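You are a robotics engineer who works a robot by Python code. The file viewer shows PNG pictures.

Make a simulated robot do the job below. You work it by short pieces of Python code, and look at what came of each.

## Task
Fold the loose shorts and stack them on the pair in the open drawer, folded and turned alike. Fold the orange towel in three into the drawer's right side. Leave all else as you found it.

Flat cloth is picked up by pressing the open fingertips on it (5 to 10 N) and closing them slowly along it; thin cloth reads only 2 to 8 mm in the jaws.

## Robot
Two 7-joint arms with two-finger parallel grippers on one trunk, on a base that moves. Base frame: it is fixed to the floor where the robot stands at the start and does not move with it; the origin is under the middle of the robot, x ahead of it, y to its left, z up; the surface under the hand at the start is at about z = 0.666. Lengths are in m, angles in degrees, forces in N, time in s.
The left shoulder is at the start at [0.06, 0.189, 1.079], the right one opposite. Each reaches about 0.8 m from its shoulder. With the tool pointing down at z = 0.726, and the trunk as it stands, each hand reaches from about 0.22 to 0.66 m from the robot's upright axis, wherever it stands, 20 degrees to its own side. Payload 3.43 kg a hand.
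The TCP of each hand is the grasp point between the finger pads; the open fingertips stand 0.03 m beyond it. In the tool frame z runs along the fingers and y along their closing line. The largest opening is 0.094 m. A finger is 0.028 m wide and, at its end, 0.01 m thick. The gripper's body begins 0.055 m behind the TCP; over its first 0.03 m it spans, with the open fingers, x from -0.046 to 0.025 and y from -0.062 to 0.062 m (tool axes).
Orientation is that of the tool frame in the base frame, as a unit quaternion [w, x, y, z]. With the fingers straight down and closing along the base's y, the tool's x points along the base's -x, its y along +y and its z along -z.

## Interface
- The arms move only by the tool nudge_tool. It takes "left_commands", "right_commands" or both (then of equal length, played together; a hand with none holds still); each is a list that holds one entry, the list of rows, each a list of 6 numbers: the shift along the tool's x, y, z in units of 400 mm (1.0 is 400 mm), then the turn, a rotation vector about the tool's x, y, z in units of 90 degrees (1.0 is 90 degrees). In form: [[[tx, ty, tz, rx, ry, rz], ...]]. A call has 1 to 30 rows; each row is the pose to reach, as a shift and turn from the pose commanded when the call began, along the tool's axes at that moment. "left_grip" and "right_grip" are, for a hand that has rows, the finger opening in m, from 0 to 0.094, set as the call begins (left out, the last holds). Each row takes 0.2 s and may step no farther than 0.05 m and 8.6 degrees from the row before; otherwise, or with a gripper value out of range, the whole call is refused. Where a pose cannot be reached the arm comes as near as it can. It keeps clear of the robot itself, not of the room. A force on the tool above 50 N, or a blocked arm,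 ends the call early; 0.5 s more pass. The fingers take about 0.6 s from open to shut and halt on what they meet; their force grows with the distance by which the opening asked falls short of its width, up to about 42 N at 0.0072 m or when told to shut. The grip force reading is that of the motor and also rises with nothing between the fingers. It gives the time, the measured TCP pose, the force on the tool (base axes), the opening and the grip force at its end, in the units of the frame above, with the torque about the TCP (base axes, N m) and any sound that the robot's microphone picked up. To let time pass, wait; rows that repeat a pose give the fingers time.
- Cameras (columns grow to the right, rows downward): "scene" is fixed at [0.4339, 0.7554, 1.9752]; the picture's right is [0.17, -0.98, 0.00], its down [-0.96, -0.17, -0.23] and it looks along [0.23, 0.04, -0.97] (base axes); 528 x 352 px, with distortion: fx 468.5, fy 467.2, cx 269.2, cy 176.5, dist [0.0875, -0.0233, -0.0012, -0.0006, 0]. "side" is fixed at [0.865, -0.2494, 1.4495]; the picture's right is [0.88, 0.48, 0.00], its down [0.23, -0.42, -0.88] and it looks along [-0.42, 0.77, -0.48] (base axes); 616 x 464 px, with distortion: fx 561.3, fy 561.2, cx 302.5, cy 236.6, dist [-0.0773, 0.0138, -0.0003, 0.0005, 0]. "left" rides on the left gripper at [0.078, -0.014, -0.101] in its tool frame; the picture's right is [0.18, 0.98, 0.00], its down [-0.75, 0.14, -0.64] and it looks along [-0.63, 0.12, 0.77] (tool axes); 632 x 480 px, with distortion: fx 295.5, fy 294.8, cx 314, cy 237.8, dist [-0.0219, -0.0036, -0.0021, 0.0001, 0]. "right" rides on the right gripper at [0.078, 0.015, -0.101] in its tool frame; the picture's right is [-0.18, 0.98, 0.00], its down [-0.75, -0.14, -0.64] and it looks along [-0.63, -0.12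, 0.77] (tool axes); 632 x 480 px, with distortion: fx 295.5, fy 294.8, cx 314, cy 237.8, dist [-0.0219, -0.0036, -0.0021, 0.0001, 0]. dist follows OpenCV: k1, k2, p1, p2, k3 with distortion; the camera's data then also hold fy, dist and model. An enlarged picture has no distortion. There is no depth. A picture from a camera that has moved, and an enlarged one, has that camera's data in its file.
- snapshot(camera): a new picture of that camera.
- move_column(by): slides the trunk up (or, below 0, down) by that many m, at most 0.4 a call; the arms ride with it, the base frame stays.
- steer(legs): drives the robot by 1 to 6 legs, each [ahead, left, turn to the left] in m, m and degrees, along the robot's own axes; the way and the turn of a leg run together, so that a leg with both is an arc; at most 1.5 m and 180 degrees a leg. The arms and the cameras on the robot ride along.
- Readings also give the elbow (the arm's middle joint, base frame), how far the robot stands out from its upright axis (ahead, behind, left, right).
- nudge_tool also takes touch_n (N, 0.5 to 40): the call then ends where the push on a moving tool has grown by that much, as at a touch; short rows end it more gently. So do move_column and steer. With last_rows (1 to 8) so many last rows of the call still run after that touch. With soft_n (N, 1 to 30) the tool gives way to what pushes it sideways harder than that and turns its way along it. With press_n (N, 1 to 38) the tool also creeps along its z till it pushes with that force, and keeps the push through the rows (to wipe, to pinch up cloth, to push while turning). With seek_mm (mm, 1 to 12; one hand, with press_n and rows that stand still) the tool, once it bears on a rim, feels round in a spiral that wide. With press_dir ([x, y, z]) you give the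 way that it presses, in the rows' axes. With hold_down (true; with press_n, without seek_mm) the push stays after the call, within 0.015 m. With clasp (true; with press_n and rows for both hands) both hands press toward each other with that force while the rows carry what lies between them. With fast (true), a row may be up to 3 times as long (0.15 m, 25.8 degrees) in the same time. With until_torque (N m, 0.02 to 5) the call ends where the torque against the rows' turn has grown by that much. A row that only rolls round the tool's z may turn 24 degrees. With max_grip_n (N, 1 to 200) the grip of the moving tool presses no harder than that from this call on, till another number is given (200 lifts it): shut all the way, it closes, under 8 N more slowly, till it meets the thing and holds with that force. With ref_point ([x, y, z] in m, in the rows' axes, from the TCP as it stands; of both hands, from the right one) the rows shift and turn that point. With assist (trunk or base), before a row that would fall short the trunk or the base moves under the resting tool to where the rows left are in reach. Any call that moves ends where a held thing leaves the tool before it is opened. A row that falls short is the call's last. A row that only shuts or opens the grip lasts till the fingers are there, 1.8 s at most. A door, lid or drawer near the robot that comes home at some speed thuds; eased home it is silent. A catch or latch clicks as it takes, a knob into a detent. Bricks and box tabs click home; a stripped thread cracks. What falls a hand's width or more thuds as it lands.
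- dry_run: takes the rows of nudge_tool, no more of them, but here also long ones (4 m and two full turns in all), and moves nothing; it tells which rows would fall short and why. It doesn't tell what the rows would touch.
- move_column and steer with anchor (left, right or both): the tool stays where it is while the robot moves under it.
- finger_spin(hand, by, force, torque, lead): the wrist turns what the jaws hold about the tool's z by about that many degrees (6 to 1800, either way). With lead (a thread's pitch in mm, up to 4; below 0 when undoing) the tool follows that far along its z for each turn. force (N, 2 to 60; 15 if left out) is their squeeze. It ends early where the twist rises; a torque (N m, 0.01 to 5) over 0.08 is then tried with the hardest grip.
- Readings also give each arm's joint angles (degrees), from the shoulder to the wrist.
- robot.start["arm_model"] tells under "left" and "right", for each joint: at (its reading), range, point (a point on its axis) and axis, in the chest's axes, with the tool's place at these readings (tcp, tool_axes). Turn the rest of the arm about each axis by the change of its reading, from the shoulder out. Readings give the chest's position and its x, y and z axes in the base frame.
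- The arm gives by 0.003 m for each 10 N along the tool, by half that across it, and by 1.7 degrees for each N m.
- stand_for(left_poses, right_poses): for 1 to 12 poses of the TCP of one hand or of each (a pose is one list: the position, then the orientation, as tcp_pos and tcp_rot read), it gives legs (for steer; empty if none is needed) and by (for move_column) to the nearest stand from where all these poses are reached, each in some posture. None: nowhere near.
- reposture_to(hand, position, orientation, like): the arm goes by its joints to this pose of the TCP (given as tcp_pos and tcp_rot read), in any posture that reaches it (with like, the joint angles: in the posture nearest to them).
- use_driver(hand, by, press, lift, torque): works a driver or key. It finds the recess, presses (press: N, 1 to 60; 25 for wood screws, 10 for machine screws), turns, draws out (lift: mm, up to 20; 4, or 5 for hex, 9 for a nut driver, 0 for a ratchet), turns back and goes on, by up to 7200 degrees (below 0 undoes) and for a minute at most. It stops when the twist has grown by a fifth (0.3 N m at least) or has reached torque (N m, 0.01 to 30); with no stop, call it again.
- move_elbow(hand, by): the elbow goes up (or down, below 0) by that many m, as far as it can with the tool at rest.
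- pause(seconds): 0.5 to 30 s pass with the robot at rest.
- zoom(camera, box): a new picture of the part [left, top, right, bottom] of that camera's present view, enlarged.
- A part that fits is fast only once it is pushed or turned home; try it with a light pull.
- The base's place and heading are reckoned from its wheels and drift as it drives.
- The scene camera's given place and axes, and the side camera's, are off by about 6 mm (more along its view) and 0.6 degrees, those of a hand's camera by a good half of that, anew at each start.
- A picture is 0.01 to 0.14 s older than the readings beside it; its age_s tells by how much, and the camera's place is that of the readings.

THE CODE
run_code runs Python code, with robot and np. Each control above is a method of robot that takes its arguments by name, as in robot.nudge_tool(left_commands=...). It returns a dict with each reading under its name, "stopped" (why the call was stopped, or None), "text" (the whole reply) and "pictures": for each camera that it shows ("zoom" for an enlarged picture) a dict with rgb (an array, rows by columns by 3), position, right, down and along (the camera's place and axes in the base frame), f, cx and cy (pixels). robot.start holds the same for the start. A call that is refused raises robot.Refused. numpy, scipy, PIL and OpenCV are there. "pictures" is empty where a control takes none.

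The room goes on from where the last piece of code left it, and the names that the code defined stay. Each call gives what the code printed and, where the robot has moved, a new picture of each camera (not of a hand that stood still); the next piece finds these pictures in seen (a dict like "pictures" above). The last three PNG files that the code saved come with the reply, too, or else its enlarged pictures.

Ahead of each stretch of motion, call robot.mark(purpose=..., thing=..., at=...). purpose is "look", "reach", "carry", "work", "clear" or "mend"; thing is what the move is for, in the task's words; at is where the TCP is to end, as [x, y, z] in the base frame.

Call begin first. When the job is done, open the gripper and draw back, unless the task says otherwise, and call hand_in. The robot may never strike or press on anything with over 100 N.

Request:
begin()

```text
The code runs in /workdir/runs/start0.
t: 0.0
left_tcp_pos: [0.3126, 0.4483, 1.0278]
left_tcp_rot: [-0.004, 0.003, 1.0, -0.003]
left_force: [0.0, 0.0, 0.0]
left_ft_torque: [0.0, 0.0, 0.0]
left_grip_width: 0.094
left_finger_force: 0.1
left_joint angles: [45.7, 9.4, 14.9, 101.7, -0.1, 54.4, -45.9]
left_elbow: [0.1461, 0.277, 1.3658]
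right_tcp_pos: [0.4101, 0.0474, 0.9998]
right_tcp_rot: [-0.003, 0.002, 1.0, -0.001]
right_force: [0.0, 0.0, 0.0]
right_ft_torque: [0.0, 0.0, 0.0]
right_grip_width: 0.094
right_finger_force: 0.1
right_joint angles: [-33.9, 24.3, 9.4, 92.2, 0.1, 54.3, 34.0]
right_elbow: [0.2109, -0.0871, 1.3361]
trunk travel left (down, up): [-0.651, 0.339]
robot x, y, heading: [0.0039, 0.0032, -0.0]
stands out: [0.46, 0.23, 0.51, 0.28]
chest position: [0.0012, 0.0014, 1.0781]
chest axes: [[1.0, 0.0, -0.0011], [0.0, 1.0, -0.0013], [0.0011, 0.0013, 1.0]]
at 0 s; pictures: scene, right, left, side
```

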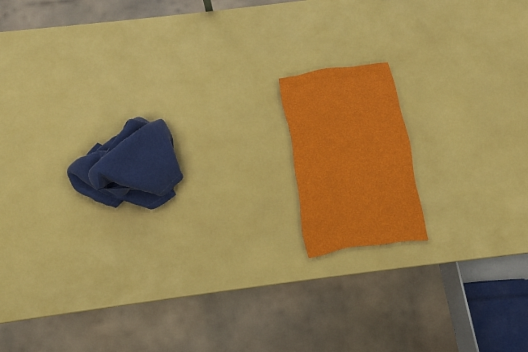

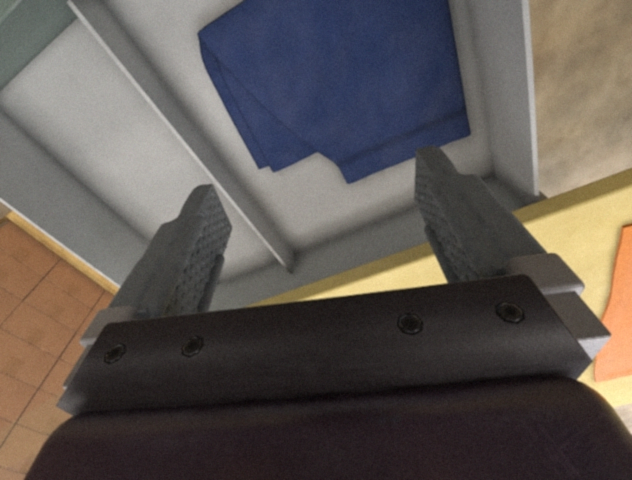

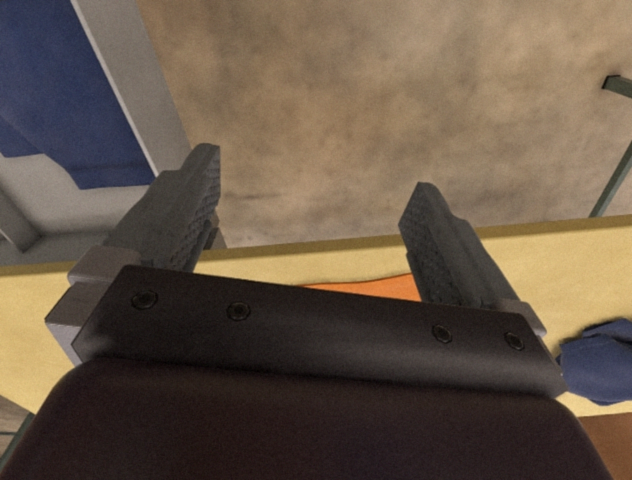

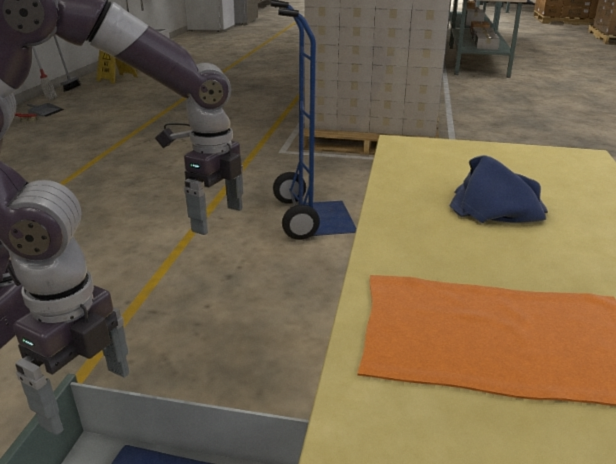

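```python
import numpy as np, cv2, json
from PIL import Image
S=robot.start
print(S.keys())
for k,v in S['pictures'].items():
    print(k,{a:(b if a!='rgb' else b.shape) for a,b in v.items()})
print(S['arm_model'])
print(S['text'])
z=robot.zoom(camera='scene',box=[50,90,210,230]); Image.fromarray(z['pictures']['zoom']['rgb']).save('a.png')
print({a:(b if a!='rgb' else b.shape) for a,b in z['pictures']['zoom'].items()})
z=robot.zoom(camera='side',box=[430,130,570,240]); Image.fromarray(z['pictures']['zoom']['rgb']).save('b.png')
z=robot.zoom(camera='right',box=[170,0,500,248]); Image.fromarray(z['pictures']['zoom']['rgb']).save('c.png')
```

```text
dict_keys(['stopped', 'text', 't', 'left_tcp_pos', 'left_tcp_rot', 'left_force', 'left_ft_torque', 'left_grip_width', 'left_finger_force', 'left_joint angles', 'left_elbow', 'right_tcp_pos', 'right_tcp_rot', 'right_force', 'right_ft_torque', 'right_grip_width', 'right_finger_force', 'right_joint angles', 'right_elbow', 'trunk travel left (down, up)', 'robot x, y, heading', 'stands out', 'chest position', 'chest axes', 'pictures', 'arm_model'])
scene {'position': array([0.4339, 0.7554, 1.9752]), 'right': array([ 0.174 , -0.9847,  0.    ]), 'down': array([-0.9575, -0.1692, -0.2337]), 'along': array([ 0.2301,  0.0407, -0.9723]), 'f': 468.5, 'cx': 269.2, 'cy': 176.5, 'fy': 467.2, 'dist': array([ 0.0875, -0.0233, -0.0012, -0.0006,  0.    ]), 'model': 'radial', 'age_s': 0.072, 'rgb': (352, 528, 3)}
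right {'position': array([0.3333, 0.0624, 1.1007]), 'right': array([ 0.1868,  0.9824, -0.0027]), 'down': array([ 0.7569, -0.1422,  0.6379]), 'along': array([ 0.6263, -0.1212, -0.7701]), 'f': 295.5, 'cx': 314.0, 'cy': 237.8, 'fy': 294.8, 'dist': array([-0.0219, -0.0036, -0.0021,  0.0001,  0.    ]), 'model': 'radial', 'age_s': 0.021, 'rgb': (480, 632, 3)}
left {'position': array([0.2363, 0.4347, 1.1292]), 'right': array([-0.1802,  0.9836, -0.0035]), 'down': array([0.7599, 0.1415, 0.6344]), 'along': array([ 0.6245,  0.1117, -0.7729]), 'f': 295.5, 'cx': 314.0, 'cy': 237.8, 'fy': 294.8, 'dist': array([-0.0219, -0.0036, -0.0021,  0.0001,  0.    ]), 'model': 'radial', 'age_s': 0.034, 'rgb': (480, 632, 3)}
side {'position': array([ 0.865 , -0.2494,  1.4495]), 'right': array([0.8784, 0.478 , 0.    ]), 'down': array([ 0.2308, -0.4242, -0.8757]), 'along': array([-0.4186,  0.7692, -0.4829]), 'f': 561.3, 'cx': 302.5, 'cy': 236.6, 'fy': 561.2, 'dist': array([-0.0773,  0.0138, -0.0003,  0.0005,  0.    ]), 'model': 'radial', 'age_s': 0.079, 'rgb': (464, 616, 3)}
{'left': {'at': [45.68, 9.45, 14.92, 101.74, -0.15, 54.39, -45.86], 'range': [[-129.0, 129.0], [-18.0, 155.0], [-26.0, 95.0], [2.0, 147.0], [-164.0, 164.0], [-115.0, 55.0], [-172.0, 172.0]], 'point': [[0.0589, 0.1876, -0.0993], [0.0588, 0.1874, 0.0007], [0.0768, 0.2059, 0.1574], [0.1445, 0.2752, 0.2878], [0.2077, 0.3398, 0.265], [0.3116, 0.4463, 0.1569], [0.3112, 0.4461, 0.0869]], 'axis': [[-0.0011, -0.0013, 1.0], [-0.7155, 0.6987, 0.0001], [-0.7155, 0.6987, 0.0001], [-0.7155, 0.6987, 0.0001], [-0.5651, -0.5788, 0.5879], [-0.7144, 0.6997, 0.0022], [0.0064, 0.0034, 1.0]], 'slides': [False, False, False, False, False, False, False], 'tcp': [0.3103, 0.4456, -0.0481], 'tool_axes': [[-1.0, 0.0046, 0.0064], [0.0046, 1.0, -0.0034], [-0.0064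, -0.0034, -1.0]]}, 'right': {'at': [-33.89, 24.27, 9.41, 92.23, 0.11, 54.32, 34.03], 'range': [[-129.0, 129.0], [-18.0, 155.0], [-26.0, 95.0], [2.0, 147.0], [-164.0, 164.0], [-115.0, 55.0], [-172.0, 172.0]], 'point': [[0.0589, -0.1901, -0.0998], [0.0588, -0.1902, 0.0002], [0.1128, -0.154, 0.1451], [0.2097, -0.089, 0.2581], [0.2848, -0.0385, 0.2356], [0.4086, 0.0447, 0.128], [0.4084, 0.0447, 0.058]], 'axis': [[0.0011, 0.0013, -1.0], [-0.5576, 0.8301, 0.0005], [-0.5576, 0.8301, 0.0005], [-0.5576, 0.8301, 0.0005], [0.673, 0.4525, -0.5851], [-0.5567, 0.8307, 0.002], [-0.003, 0.0004, -1.0]], 'slides': [False, False, False, False, False, False, False], 'tcp': [0.408, 0.0448, -0.077], 'tool_axes': [[-1.0, 0.0034, 0.003], [0.0034, 1.0, 0.0004], [-0.003, 0.0004, -1.0]]}}
t: 0.0
left_tcp_pos: [0.3126, 0.4483, 1.0278]
left_tcp_rot: [-0.004, 0.003, 1.0, -0.003]
left_force: [0.0, 0.0, 0.0]
left_ft_torque: [0.0, 0.0, 0.0]
left_grip_width: 0.094
left_finger_force: 0.1
left_joint angles: [45.7, 9.4, 14.9, 101.7, -0.1, 54.4, -45.9]
left_elbow: [0.1461, 0.277, 1.3658]
right_tcp_pos: [0.4101, 0.0474, 0.9998]
right_tcp_rot: [-0.003, 0.002, 1.0, -0.001]
right_force: [0.0, 0.0, 0.0]
right_ft_torque: [0.0, 0.0, 0.0]
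right_grip_width: 0.094
right_finger_force: 0.1
right_joint angles: [-33.9, 24.3, 9.4, 92.2, 0.1, 54.3, 34.0]
right_elbow: [0.2109, -0.0871, 1.3361]
trunk travel left (down, up): [-0.651, 0.339]
robot x, y, heading: [0.0039, 0.0032, -0.0]
stands out: [0.46, 0.23, 0.51, 0.28]
chest position: [0.0012, 0.0014, 1.0781]
chest axes: [[1.0, 0.0, -0.0011], [0.0, 1.0, -0.0013], [0.0011, 0.0013, 1.0]]
{'position': array([0.4339, 0.7554, 1.9752]), 'right': array([ 0.174 , -0.9847,  0.    ]), 'down': array([-0.9575, -0.1692, -0.2337]), 'along': array([ 0.2301,  0.0407, -0.9723]), 'f': 1187.0, 'cx': 611.2, 'cy': 218.4, 'age_s': 0.072, 'rgb': (354, 528, 3)}
at 0 s; pictures: a.png, b.png, c.png
```

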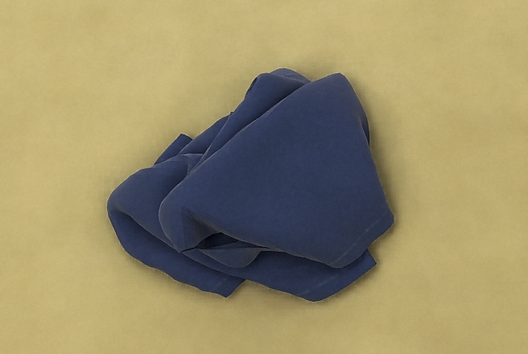

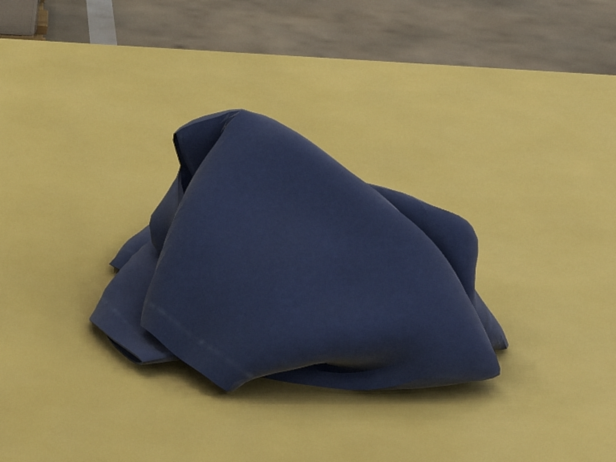

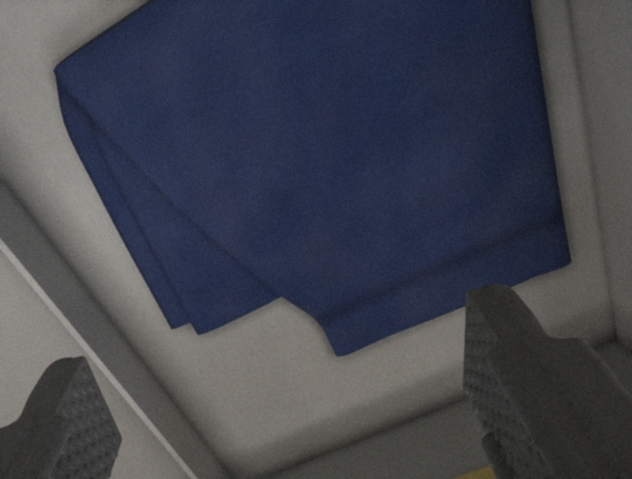

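```python
from scipy.spatial.transform import Rotation as Rot
def ray(p,u,v):
    K=np.array([[p['f'],0,p['cx']],[0,p.get('fy',p['f']),p['cy']],[0,0,1.]])
    d=p.get('dist',None)
    if d is None: x,y=(u-p['cx'])/p['f'],(v-p['cy'])/p.get('fy',p['f'])
    else: x,y=cv2.undistortPoints(np.array([[[u,v]]],float),K,np.array(d,float))[0,0]
    r=np.array(p['right'])*x+np.array(p['down'])*y+np.array(p['along'])
    return np.array(p['position']),r/np.linalg.norm(r)
def onz(p,u,v,z):
    o,r=ray(p,u,v); return o+r*(z-o[2])/r[2]
def tri(*obs):
    A=np.zeros((3,3));b=np.zeros(3);rs=[]
    for p,u,v in obs:
        o,r=ray(p,u,v);M=np.eye(3)-np.outer(r,r);A+=M;b+=M@o;rs.append((o,r))
    X=np.linalg.solve(A,b)
    return X,[round(float(np.linalg.norm(np.cross(X-o,r))),4) for o,r in rs]
def proj(p,X):
    X=np.atleast_2d(np.array(X,float))-p['position']
    c=np.stack([X@p['right'],X@p['down'],X@p['along']],1)
    x=c[:,0]/c[:,2];y=c[:,1]/c[:,2]
    d=p.get('dist',None)
    if d is not None:
        k1,k2,p1,p2,k3=d;r2=x*x+y*y;k=1+k1*r2+k2*r2*r2+k3*r2**3
        x,y=x*k+2*p1*x*y+p2*(r2+2*x*x),y*k+p1*(r2+2*y*y)+2*p2*x*y
    uv=np.stack([p['f']*x+p['cx'],p.get('fy',p['f'])*y+p['cy']],1)
    uv[c[:,2]<0.02]=-1e4
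    return uv
def ortho(p,z,x0,x1,y0,y1,res=0.001,grid=0.05,name=None,gain=1.0):
    # picture: up=+x, right=-y
    xs=np.arange(x1,x0,-res);ys=np.arange(y1,y0,-res)
    XX,YY=np.meshgrid(xs,ys,indexing='ij')
    uv=proj(p,np.stack([XX.ravel(),YY.ravel(),np.full(XX.size,z)],1)).astype(np.float32)
    im=cv2.remap(p['rgb'],uv[:,0].reshape(XX.shape),uv[:,1].reshape(XX.shape),cv2.INTER_CUBIC)
    im=np.clip(255*(im/255.)**(1/gain),0,255).astype(np.uint8).copy()
    if grid:
        ov=im.copy()
        for x in np.arange(np.ceil(x0/grid)*grid,x1,grid):
            r=int(round((x1-x)/res));cv2.line(ov,(0,r),(im.shape[1],r),(255,255,255),1)
        for y in np.arange(np.ceil(y0/grid)*grid,y1,grid):
            c=int(round((y1-y)/res));cv2.line(ov,(c,0),(c,im.shape[0]),(255,255,255),1)
        im=cv2.addWeighted(ov,0.25,im,0.75,0)
        for x in np.arange(np.ceil(x0/grid)*grid,x1,grid):
            r=int(round((x1-x)/res));cv2.putText(im,'%.2f'%x,(2,r-2),0,0.38,(255,0,0),1)
        for y in np.arange(np.ceil(y0/grid)*grid,y1,grid):
            c=int(round((y1-y)/res));cv2.putText(im,'%.2f'%y,(c+2,12),0,0.38,(255,0,0),1)
    if name: Image.fromarray(im).save(name)
    return im
np.set_printoptions(precision=4,suppress=True,linewidth=160)
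P0=S['pictures']
sc,sd,rr,ll=P0['scene'],P0['side'],P0['right'],P0['left']
print('towel near-left',tri((sc,309,257.5),(sd,370,275.5)))
print('towel near-right',tri((sc,428,240),(sd,358,374)))
print('drawer left wall top at table',tri((sc,456,262),(sd,308,421)))
for u,v in [(279,79),(387,63),(309,257.5),(428,240),(0,322),(528,251),(0,32),(300,0)]:
    print(u,v,onz(sc,u,v,0.80))
```

```text
towel near-left (array([0.523 , 0.6729, 0.821 ]), [0.0013, 0.0013])
towel near-right (array([0.6173, 0.3949, 0.8179]), [0.0006, 0.0006])
drawer left wall top at table (array([0.5781, 0.3066, 0.7732]), [0.0052, 0.0052])
279 79 [0.9843 0.8258 0.8   ]
387 63 [1.0798 0.5453 0.8   ]
309 257.5 [0.5259 0.6718 0.8   ]
428 240 [0.6207 0.3895 0.8   ]
0 322 [0.2577 1.3615 0.8   ]
528 251 [0.6373 0.1532 0.8   ]
0 32 [0.9804 1.5876 0.8   ]
300 0 [1.2283 0.8082 0.8   ]
at 0 s; pictures: none, as the robot has not moved
```

```python
ZT=0.817
a=ortho(sc,ZT,0.1,1.3,0.1,1.6,res=0.0015,grid=0.1,name='a.png')
b=ortho(rr,0.675,0.1,0.9,-0.5,0.45,res=0.001,grid=0.05,name='b.png',gain=1.3)
c=ortho(ll,0.675,0.1,0.9,-0.3,0.65,res=0.001,grid=0.05,name='c.png',gain=1.3)
```

```text
at 0 s; pictures: a.png, b.png, c.png
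```

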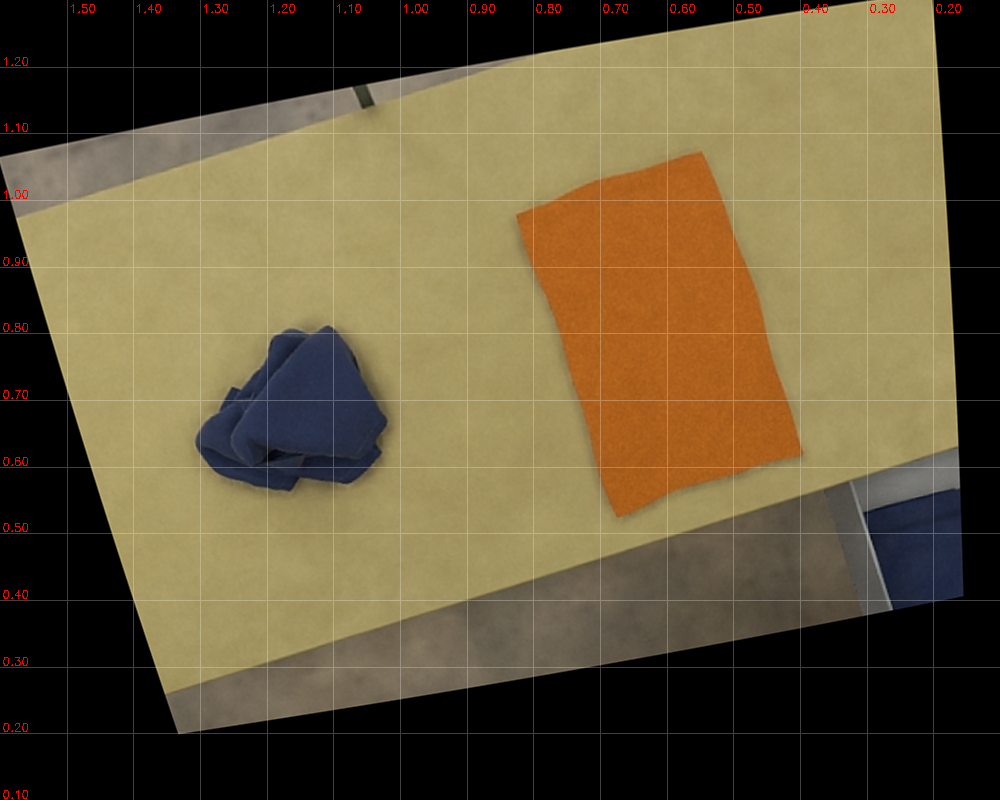

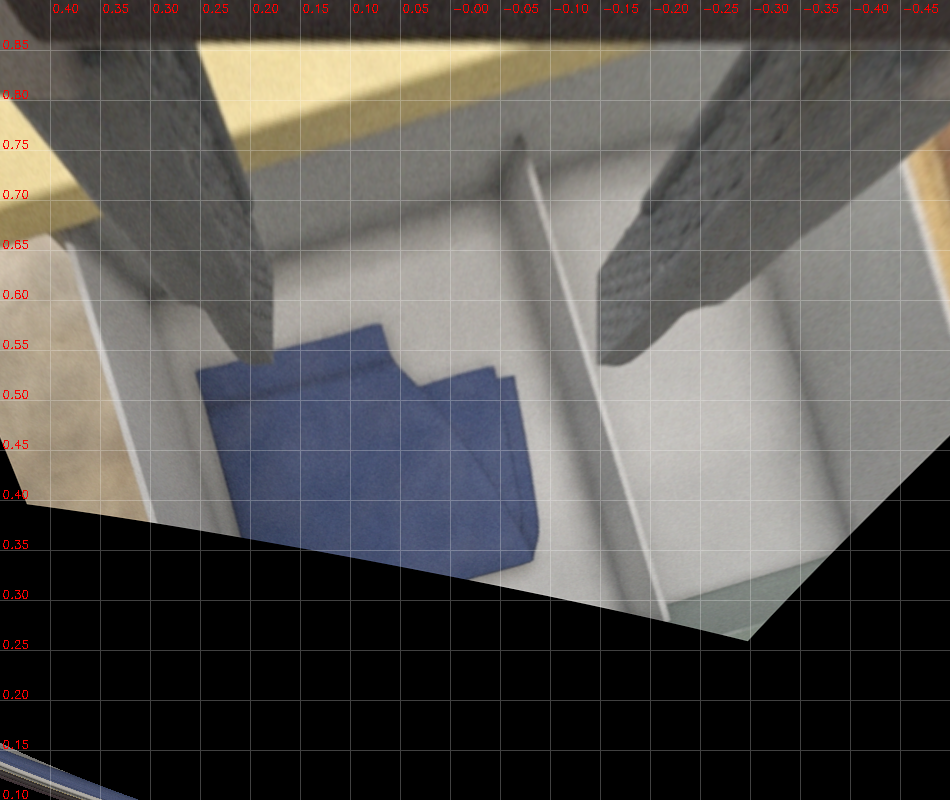

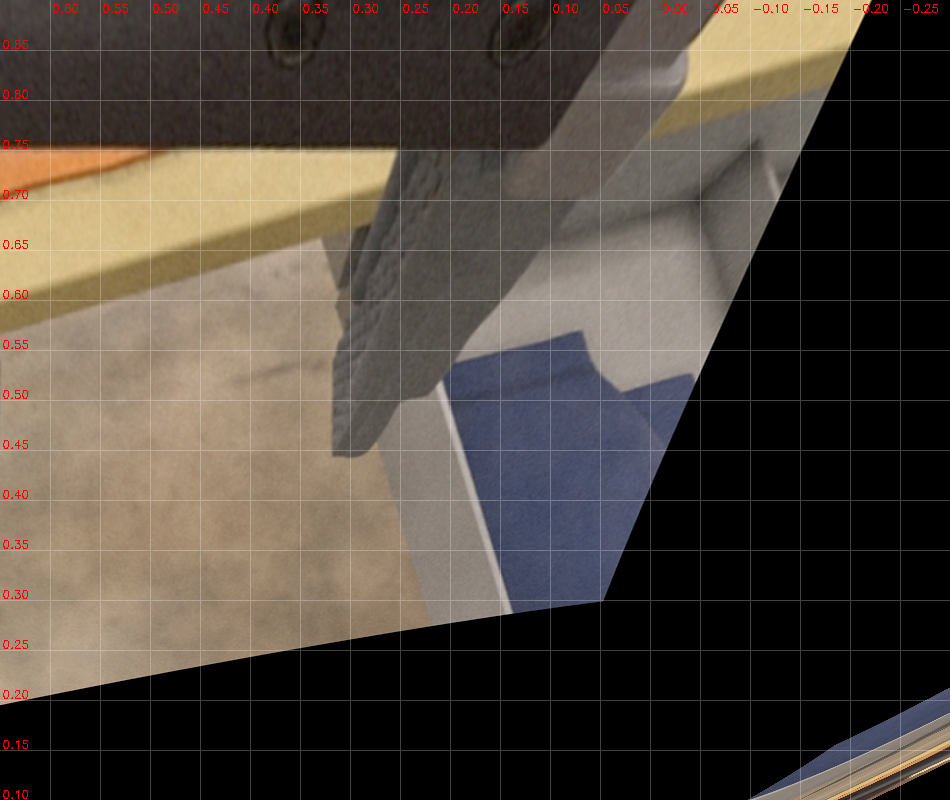

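```python
AL=np.radians(17.3)
RT=np.array([[np.cos(AL),-np.sin(AL),0],[np.sin(AL),np.cos(AL),0],[0,0,1]])
def T2B(p): return np.array(p,float)@RT.T
def B2T(p): return np.array(p,float)@RT
def tcam(p):
    q=dict(p)
    for k in ['position','right','down','along']: q[k]=B2T(p[k])
    return q
sc,sd,rr,ll=[tcam(P0[k]) for k in ['scene','side','right','left']]
print('waist corner',tri((rr,349,184),(ll,80,189)))
print('notch',tri((rr,317,152),(ll,43,153)))
print('divider back top',tri((rr,291,272),(ll,22,252)))
print('divider back bottom',tri((rr,294,249),(ll,40,233)))
print('wall top back',tri((rr,536,200),(sc,456,262)), )
zs=robot.zoom(camera='side',box=[0,330,330,464]); Image.fromarray(zs['pictures']['zoom']['rgb']).save('c.png')
a=ortho(sc,ZT,0.45,1.45,-0.1,1.3,res=0.0013,grid=0.1,name='a.png')
b=ortho(rr,0.67,0.2,0.85,-0.65,0.3,res=0.001,grid=0.05,name='b.png',gain=1.3)
```

```text
waist corner (array([ 0.5673, -0.1015,  0.6784]), [0.0039, 0.0039])
notch (array([ 0.4962, -0.1221,  0.6779]), [0.0034, 0.0034])
divider back top (array([ 0.6611, -0.2623,  0.7222]), [0.0033, 0.0033])
divider back bottom (array([ 0.6522, -0.2535,  0.6738]), [0.0023, 0.0023])
wall top back (array([0.6501, 0.1203, 0.7764]), [0.003, 0.003])
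at 0 s; pictures: c.png, a.png, b.png
```

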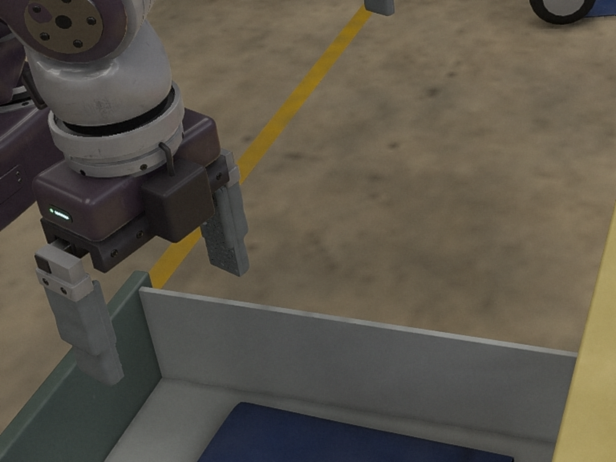

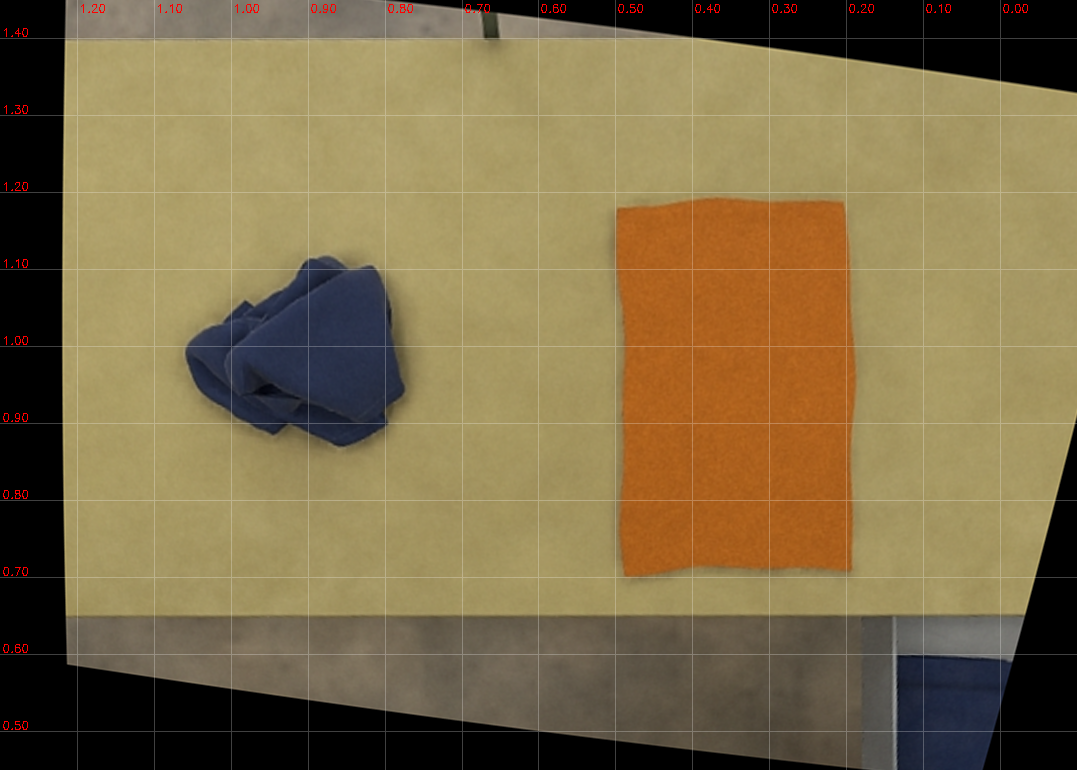

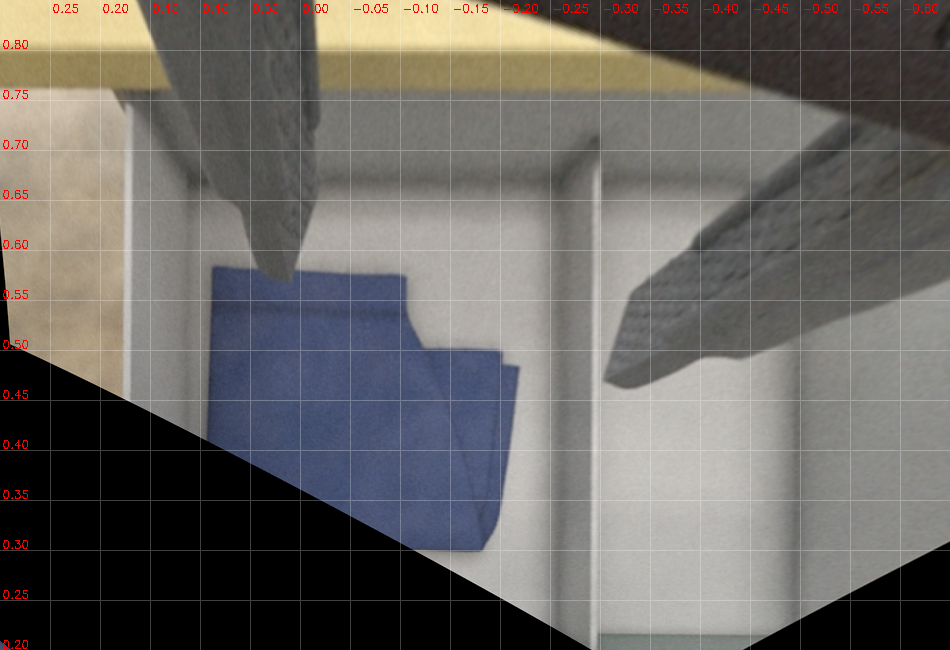

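```python
def zoom(cam,box,name=None,gain=1.6,up=2):
    z=robot.zoom(camera=cam,box=box)['pictures']['zoom']
    if name:
        im=np.clip(255*(z['rgb']/255.)**(1/gain),0,255).astype(np.uint8)
        im=cv2.resize(im,None,fx=up,fy=up,interpolation=cv2.INTER_CUBIC)
        Image.fromarray(im).save(name)
    return tcam(z)
z1=zoom('scene',[60,110,195,215],'a.png',1.8)
z2=zoom('side',[443,145,555,230],'b.png',1.8)
z3=zoom('left',[545,305,632,415],'c.png',1.5)
```

```text
at 0 s; pictures: a.png, b.png, c.png
```

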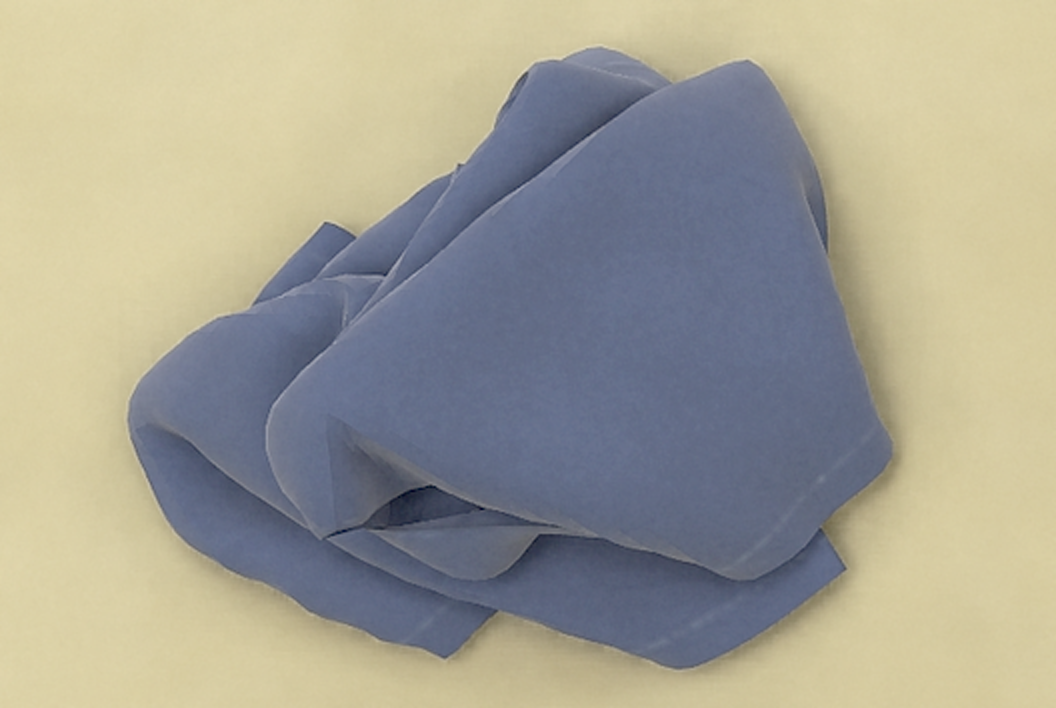

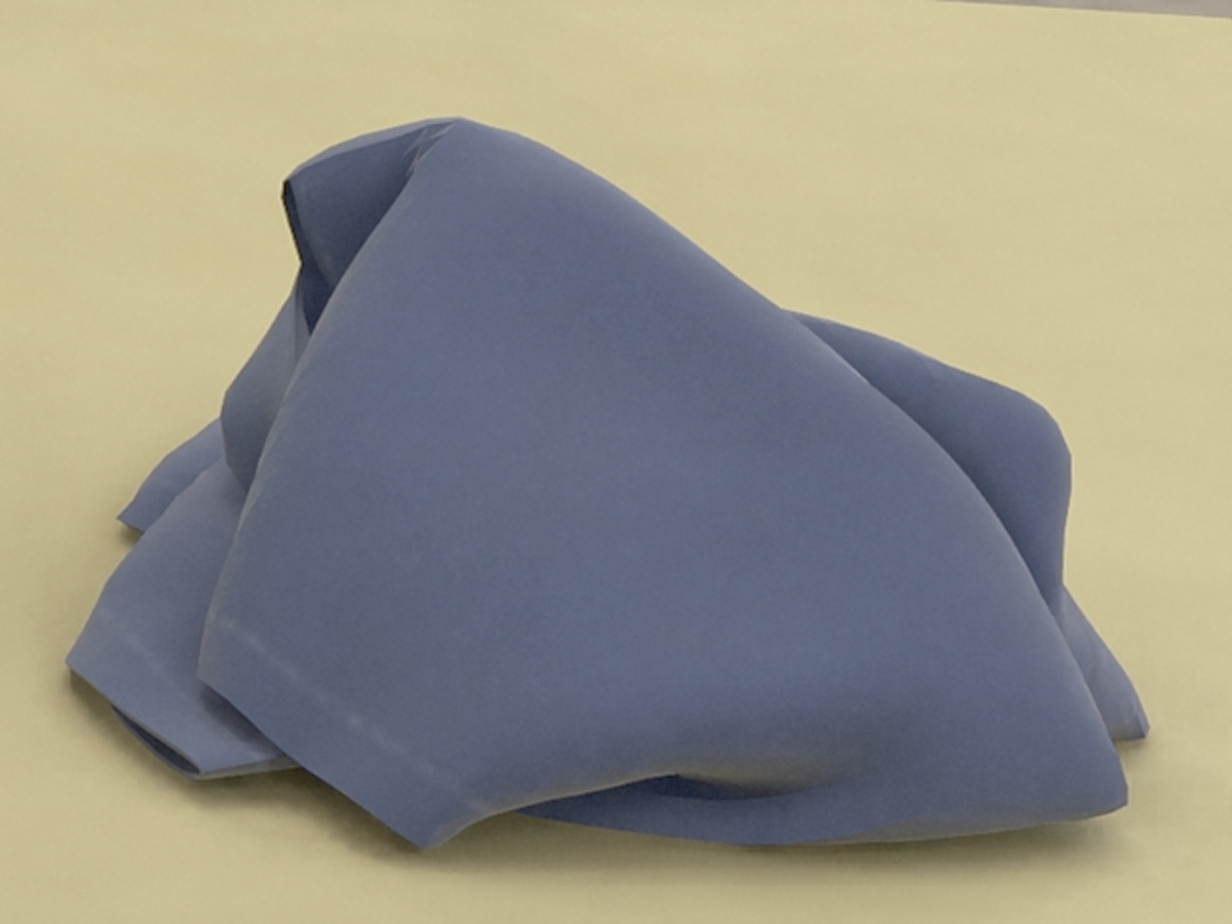

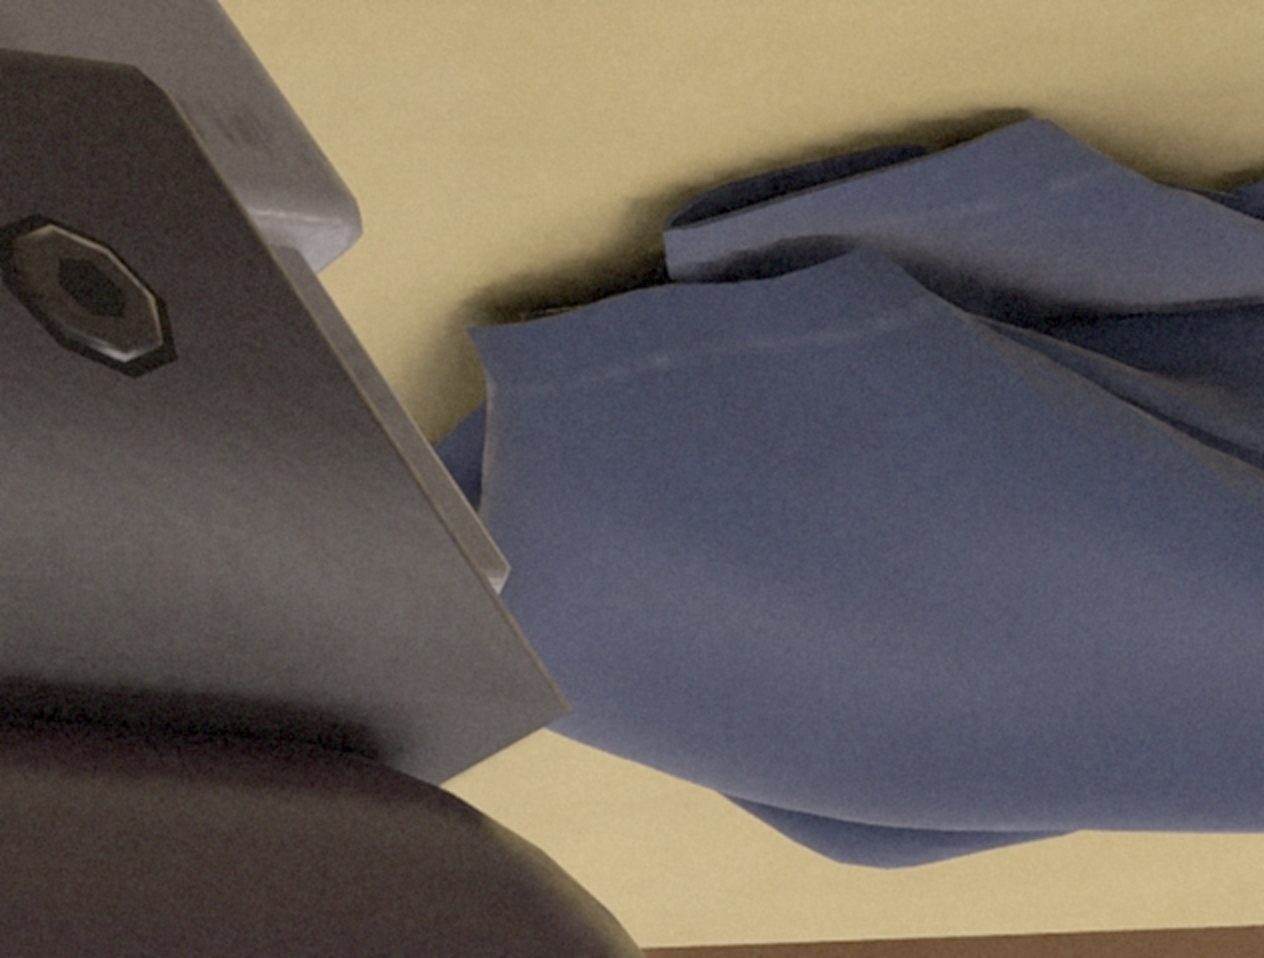

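```python
z1=zoom('right',[300,80,480,200],'a.png',2.0)
z2=zoom('right',[190,10,350,185],'b.png',2.0)
z3=zoom('left',[0,0,200,200],'c.png',2.0)
```

```text
at 0 s; pictures: a.png, b.png, c.png
```

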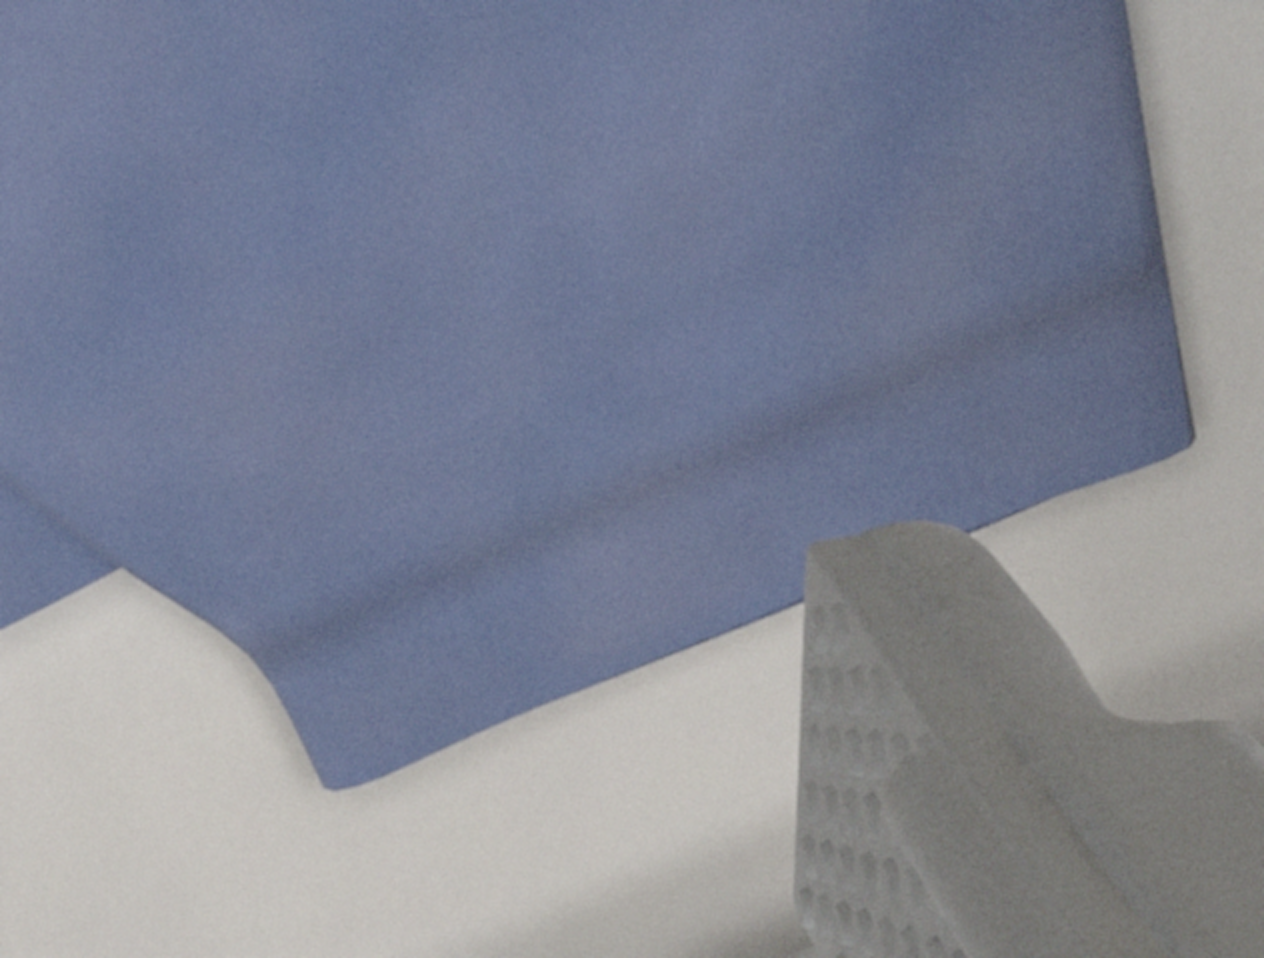

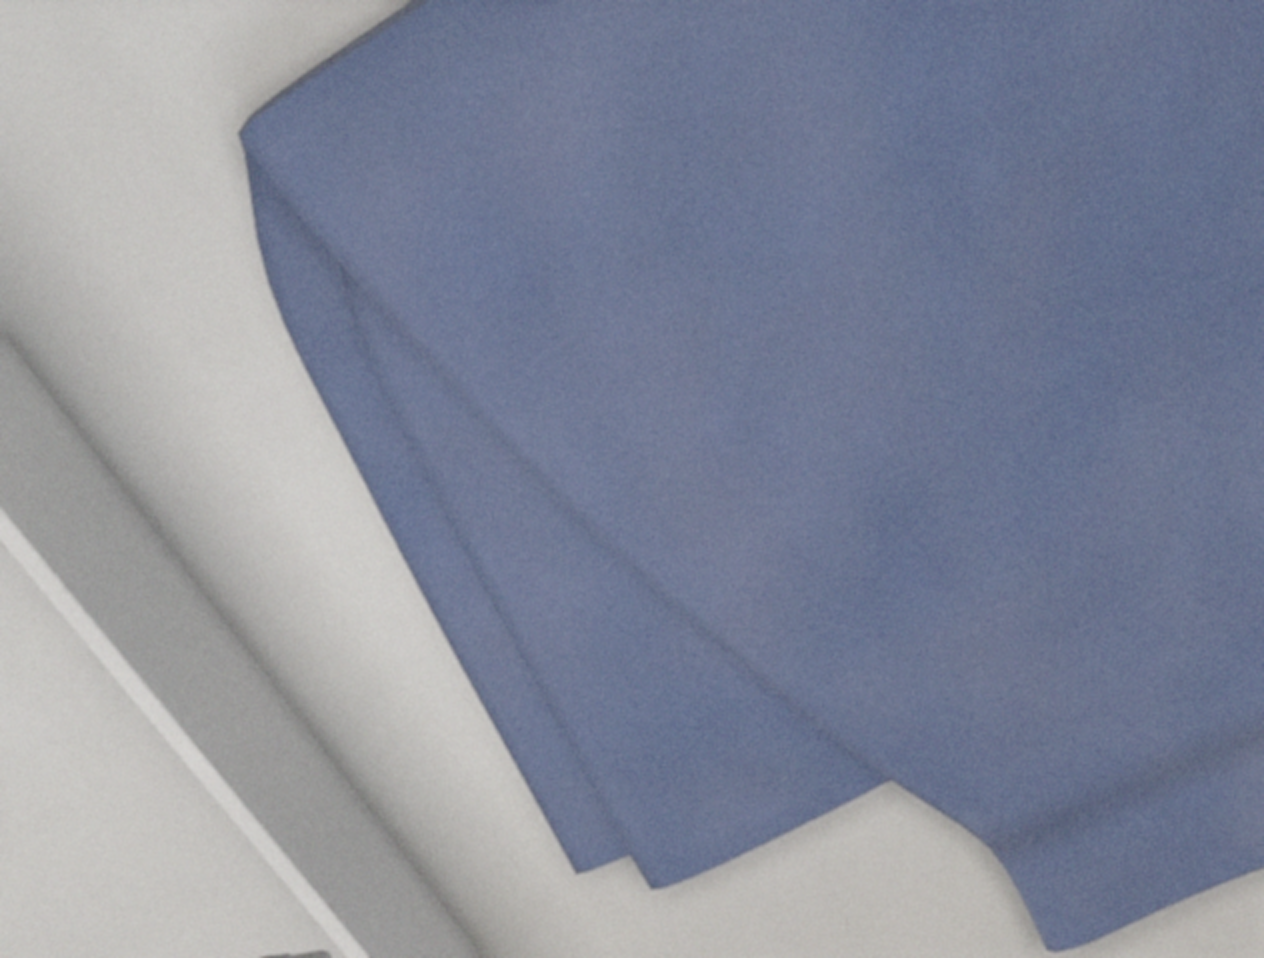

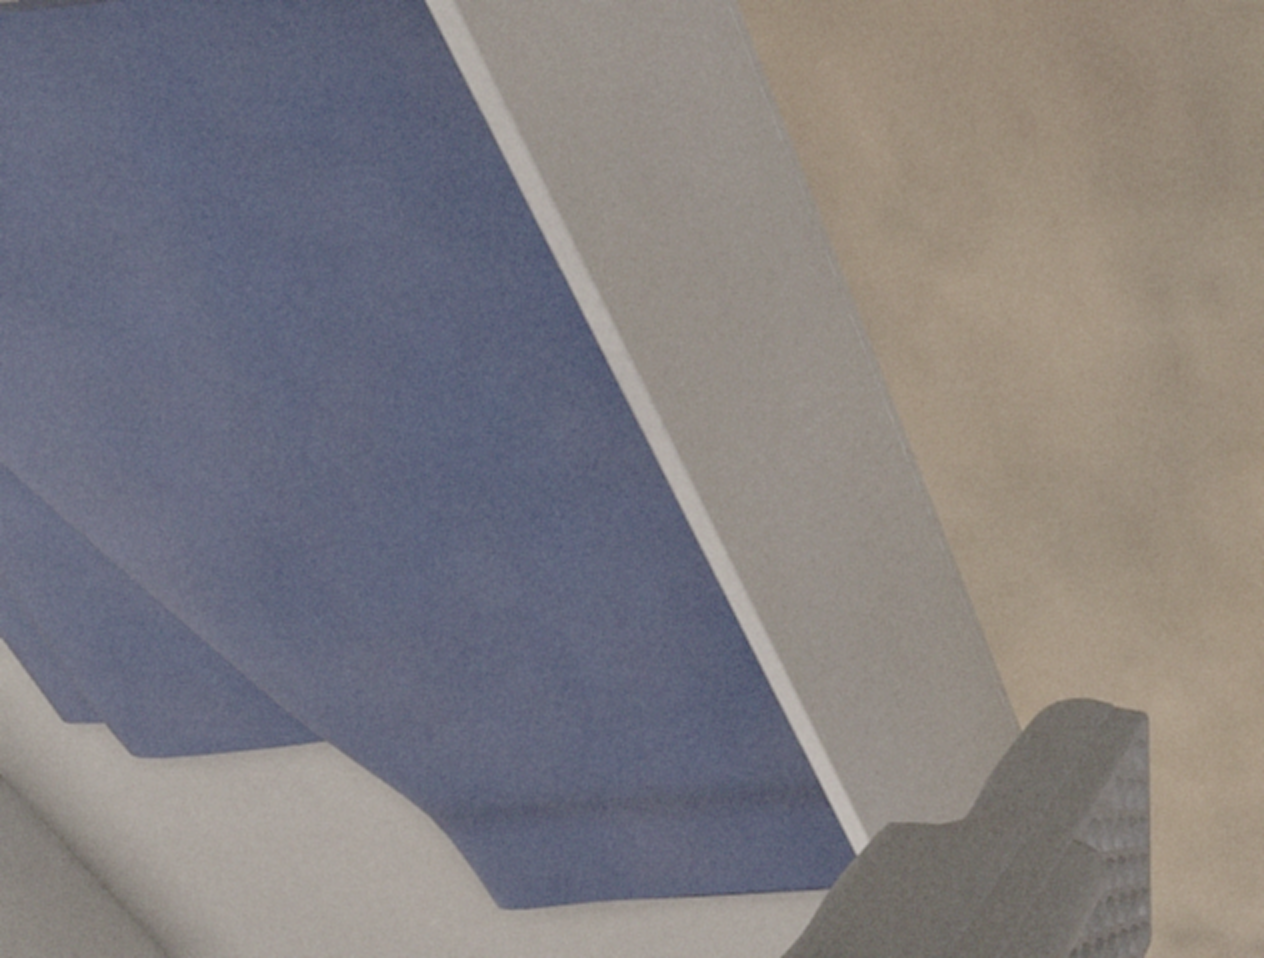

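```python
print('table far end',onz(sd,378,135,ZT),onz(sd,607,149,ZT))
print('table front edge',onz(sd,300,463,ZT))
zs1=zoom('scene',[60,110,195,215]); zs2=zoom('side',[443,145,555,230]); zl=zoom('left',[545,305,632,415])
def h(p,u,v): return (p,u/2,v/2)
print('peak tip',tri(h(zs1,325,540),h(zs2,287,182)))
print('hem1 a',tri(h(zs1,745,578),h(zs2,200,675)),tri(h(zs1,745,578),h(zl,865,250)))
print('hem1 b',tri(h(zs1,892,455),h(zs2,425,847)))
print('hem2 a',tri(h(zs1,682,667),h(zs2,68,660)))
print('hem2 b',tri(h(zs1,845,570),h(zs2,197,775)))
print('hem3',tri(h(zs1,445,658),h(zs2,118,518)))
print('far',tri(h(zs1,750,60),h(zs2,1127,800)))
print('far2',tri(h(zs1,595,46),h(zs2,1147,735)))
zd=tcam(zs['pictures']['zoom'])
o,r=ray(zd,142,289); print('wall front top',o+r*(0.121-o[1])/r[1])
o,r=ray(zd,145,272); print('front panel top',o+r*(0.135-o[1])/r[1])
o,r=ray(zd,160,377); print('wall front bottom',o+r*(0.115-o[1])/r[1])
print('model corner',onz(zd,242,402,0.678),onz(zd,514,457,0.678))
# arm model in chest axes
AM=S['arm_model']
def fk(hand,q):
    m=AM[hand];R=np.eye(3);t=np.zeros(3);pts=[]
    for i in range(7):
        p=np.array(m['point'][i]);a=np.array(m['axis'][i]);a=a/np.linalg.norm(a)
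        pts.append(R@p+t)
        Ri=Rot.from_rotvec(a*np.radians(q[i]-m['at'][i])).as_matrix()
        t=t+R@(p-Ri@p);R=R@Ri
    return R@np.array(m['tcp'])+t, R@np.array(m['tool_axes']).T, np.array(pts)
for hd in ['left','right']:
    p,R,pts=fk(hd,np.zeros(7));print(p,R,pts,sep='\n')
```

```text
table far end [0.643 1.402 0.817] [1.4134 1.428  0.817 ]
table front edge [0.6487 0.0045 0.817 ]
peak tip (array([0.9123, 0.9548, 0.9111]), [0.002, 0.002])
hem1 a (array([0.8967, 0.8284, 0.8347]), [0.0008, 0.0008]) (array([0.8984, 0.829 , 0.8271]), [0.0013, 0.0013])
hem1 b (array([0.9426, 0.7731, 0.8215]), [0.0037, 0.0037])
hem2 a (array([0.8688, 0.8563, 0.8228]), [0.0007, 0.0007])
hem2 b (array([0.8963, 0.7933, 0.8258]), [0.0001, 0.0001])
hem3 (array([0.8834, 0.9427, 0.8233]), [0.001, 0.001])
far (array([1.1008, 0.8126, 0.8295]), [0.0018, 0.0018])
far2 (array([1.1186, 0.8741, 0.8179]), [0.0015, 0.0015])
wall front top [0.2248 0.121  0.7709]
front panel top [0.2211 0.135  0.7786]
wall front bottom [0.2234 0.115  0.6604]
model corner [0.3263 0.0895 0.678 ] [0.5903 0.0811 0.678 ]
[0.0578 0.1864 0.7936]
[[ 1.      0.     -0.0012]
 [-0.0001  1.     -0.0013]
 [ 0.0012  0.0012  1.    ]]
[[ 0.0589  0.1876 -0.0993]
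 [ 0.0587  0.1874  0.0007]
 [ 0.0586  0.1873  0.1595]
 [ 0.0931  0.1871  0.3182]
 [ 0.0583  0.1869  0.4047]
 [ 0.0581  0.1867  0.5886]
 [ 0.0579  0.1866  0.6586]]
[ 0.0578 -0.1912  0.7932]
[[ 1.      0.0002 -0.0012]
 [-0.0002  1.     -0.0013]
 [ 0.0012  0.0013  1.    ]]
[[ 0.0589 -0.1901 -0.0998]
 [ 0.0588 -0.1902  0.0002]
 [ 0.0586 -0.1904  0.159 ]
 [ 0.0931 -0.1906  0.3177]
 [ 0.0583 -0.1907  0.4043]
 [ 0.0581 -0.191   0.5882]
 [ 0.058  -0.1911  0.6582]]
at 0 s; pictures: 012_zoom.png, 013_zoom.png, 014_zoom.png
```

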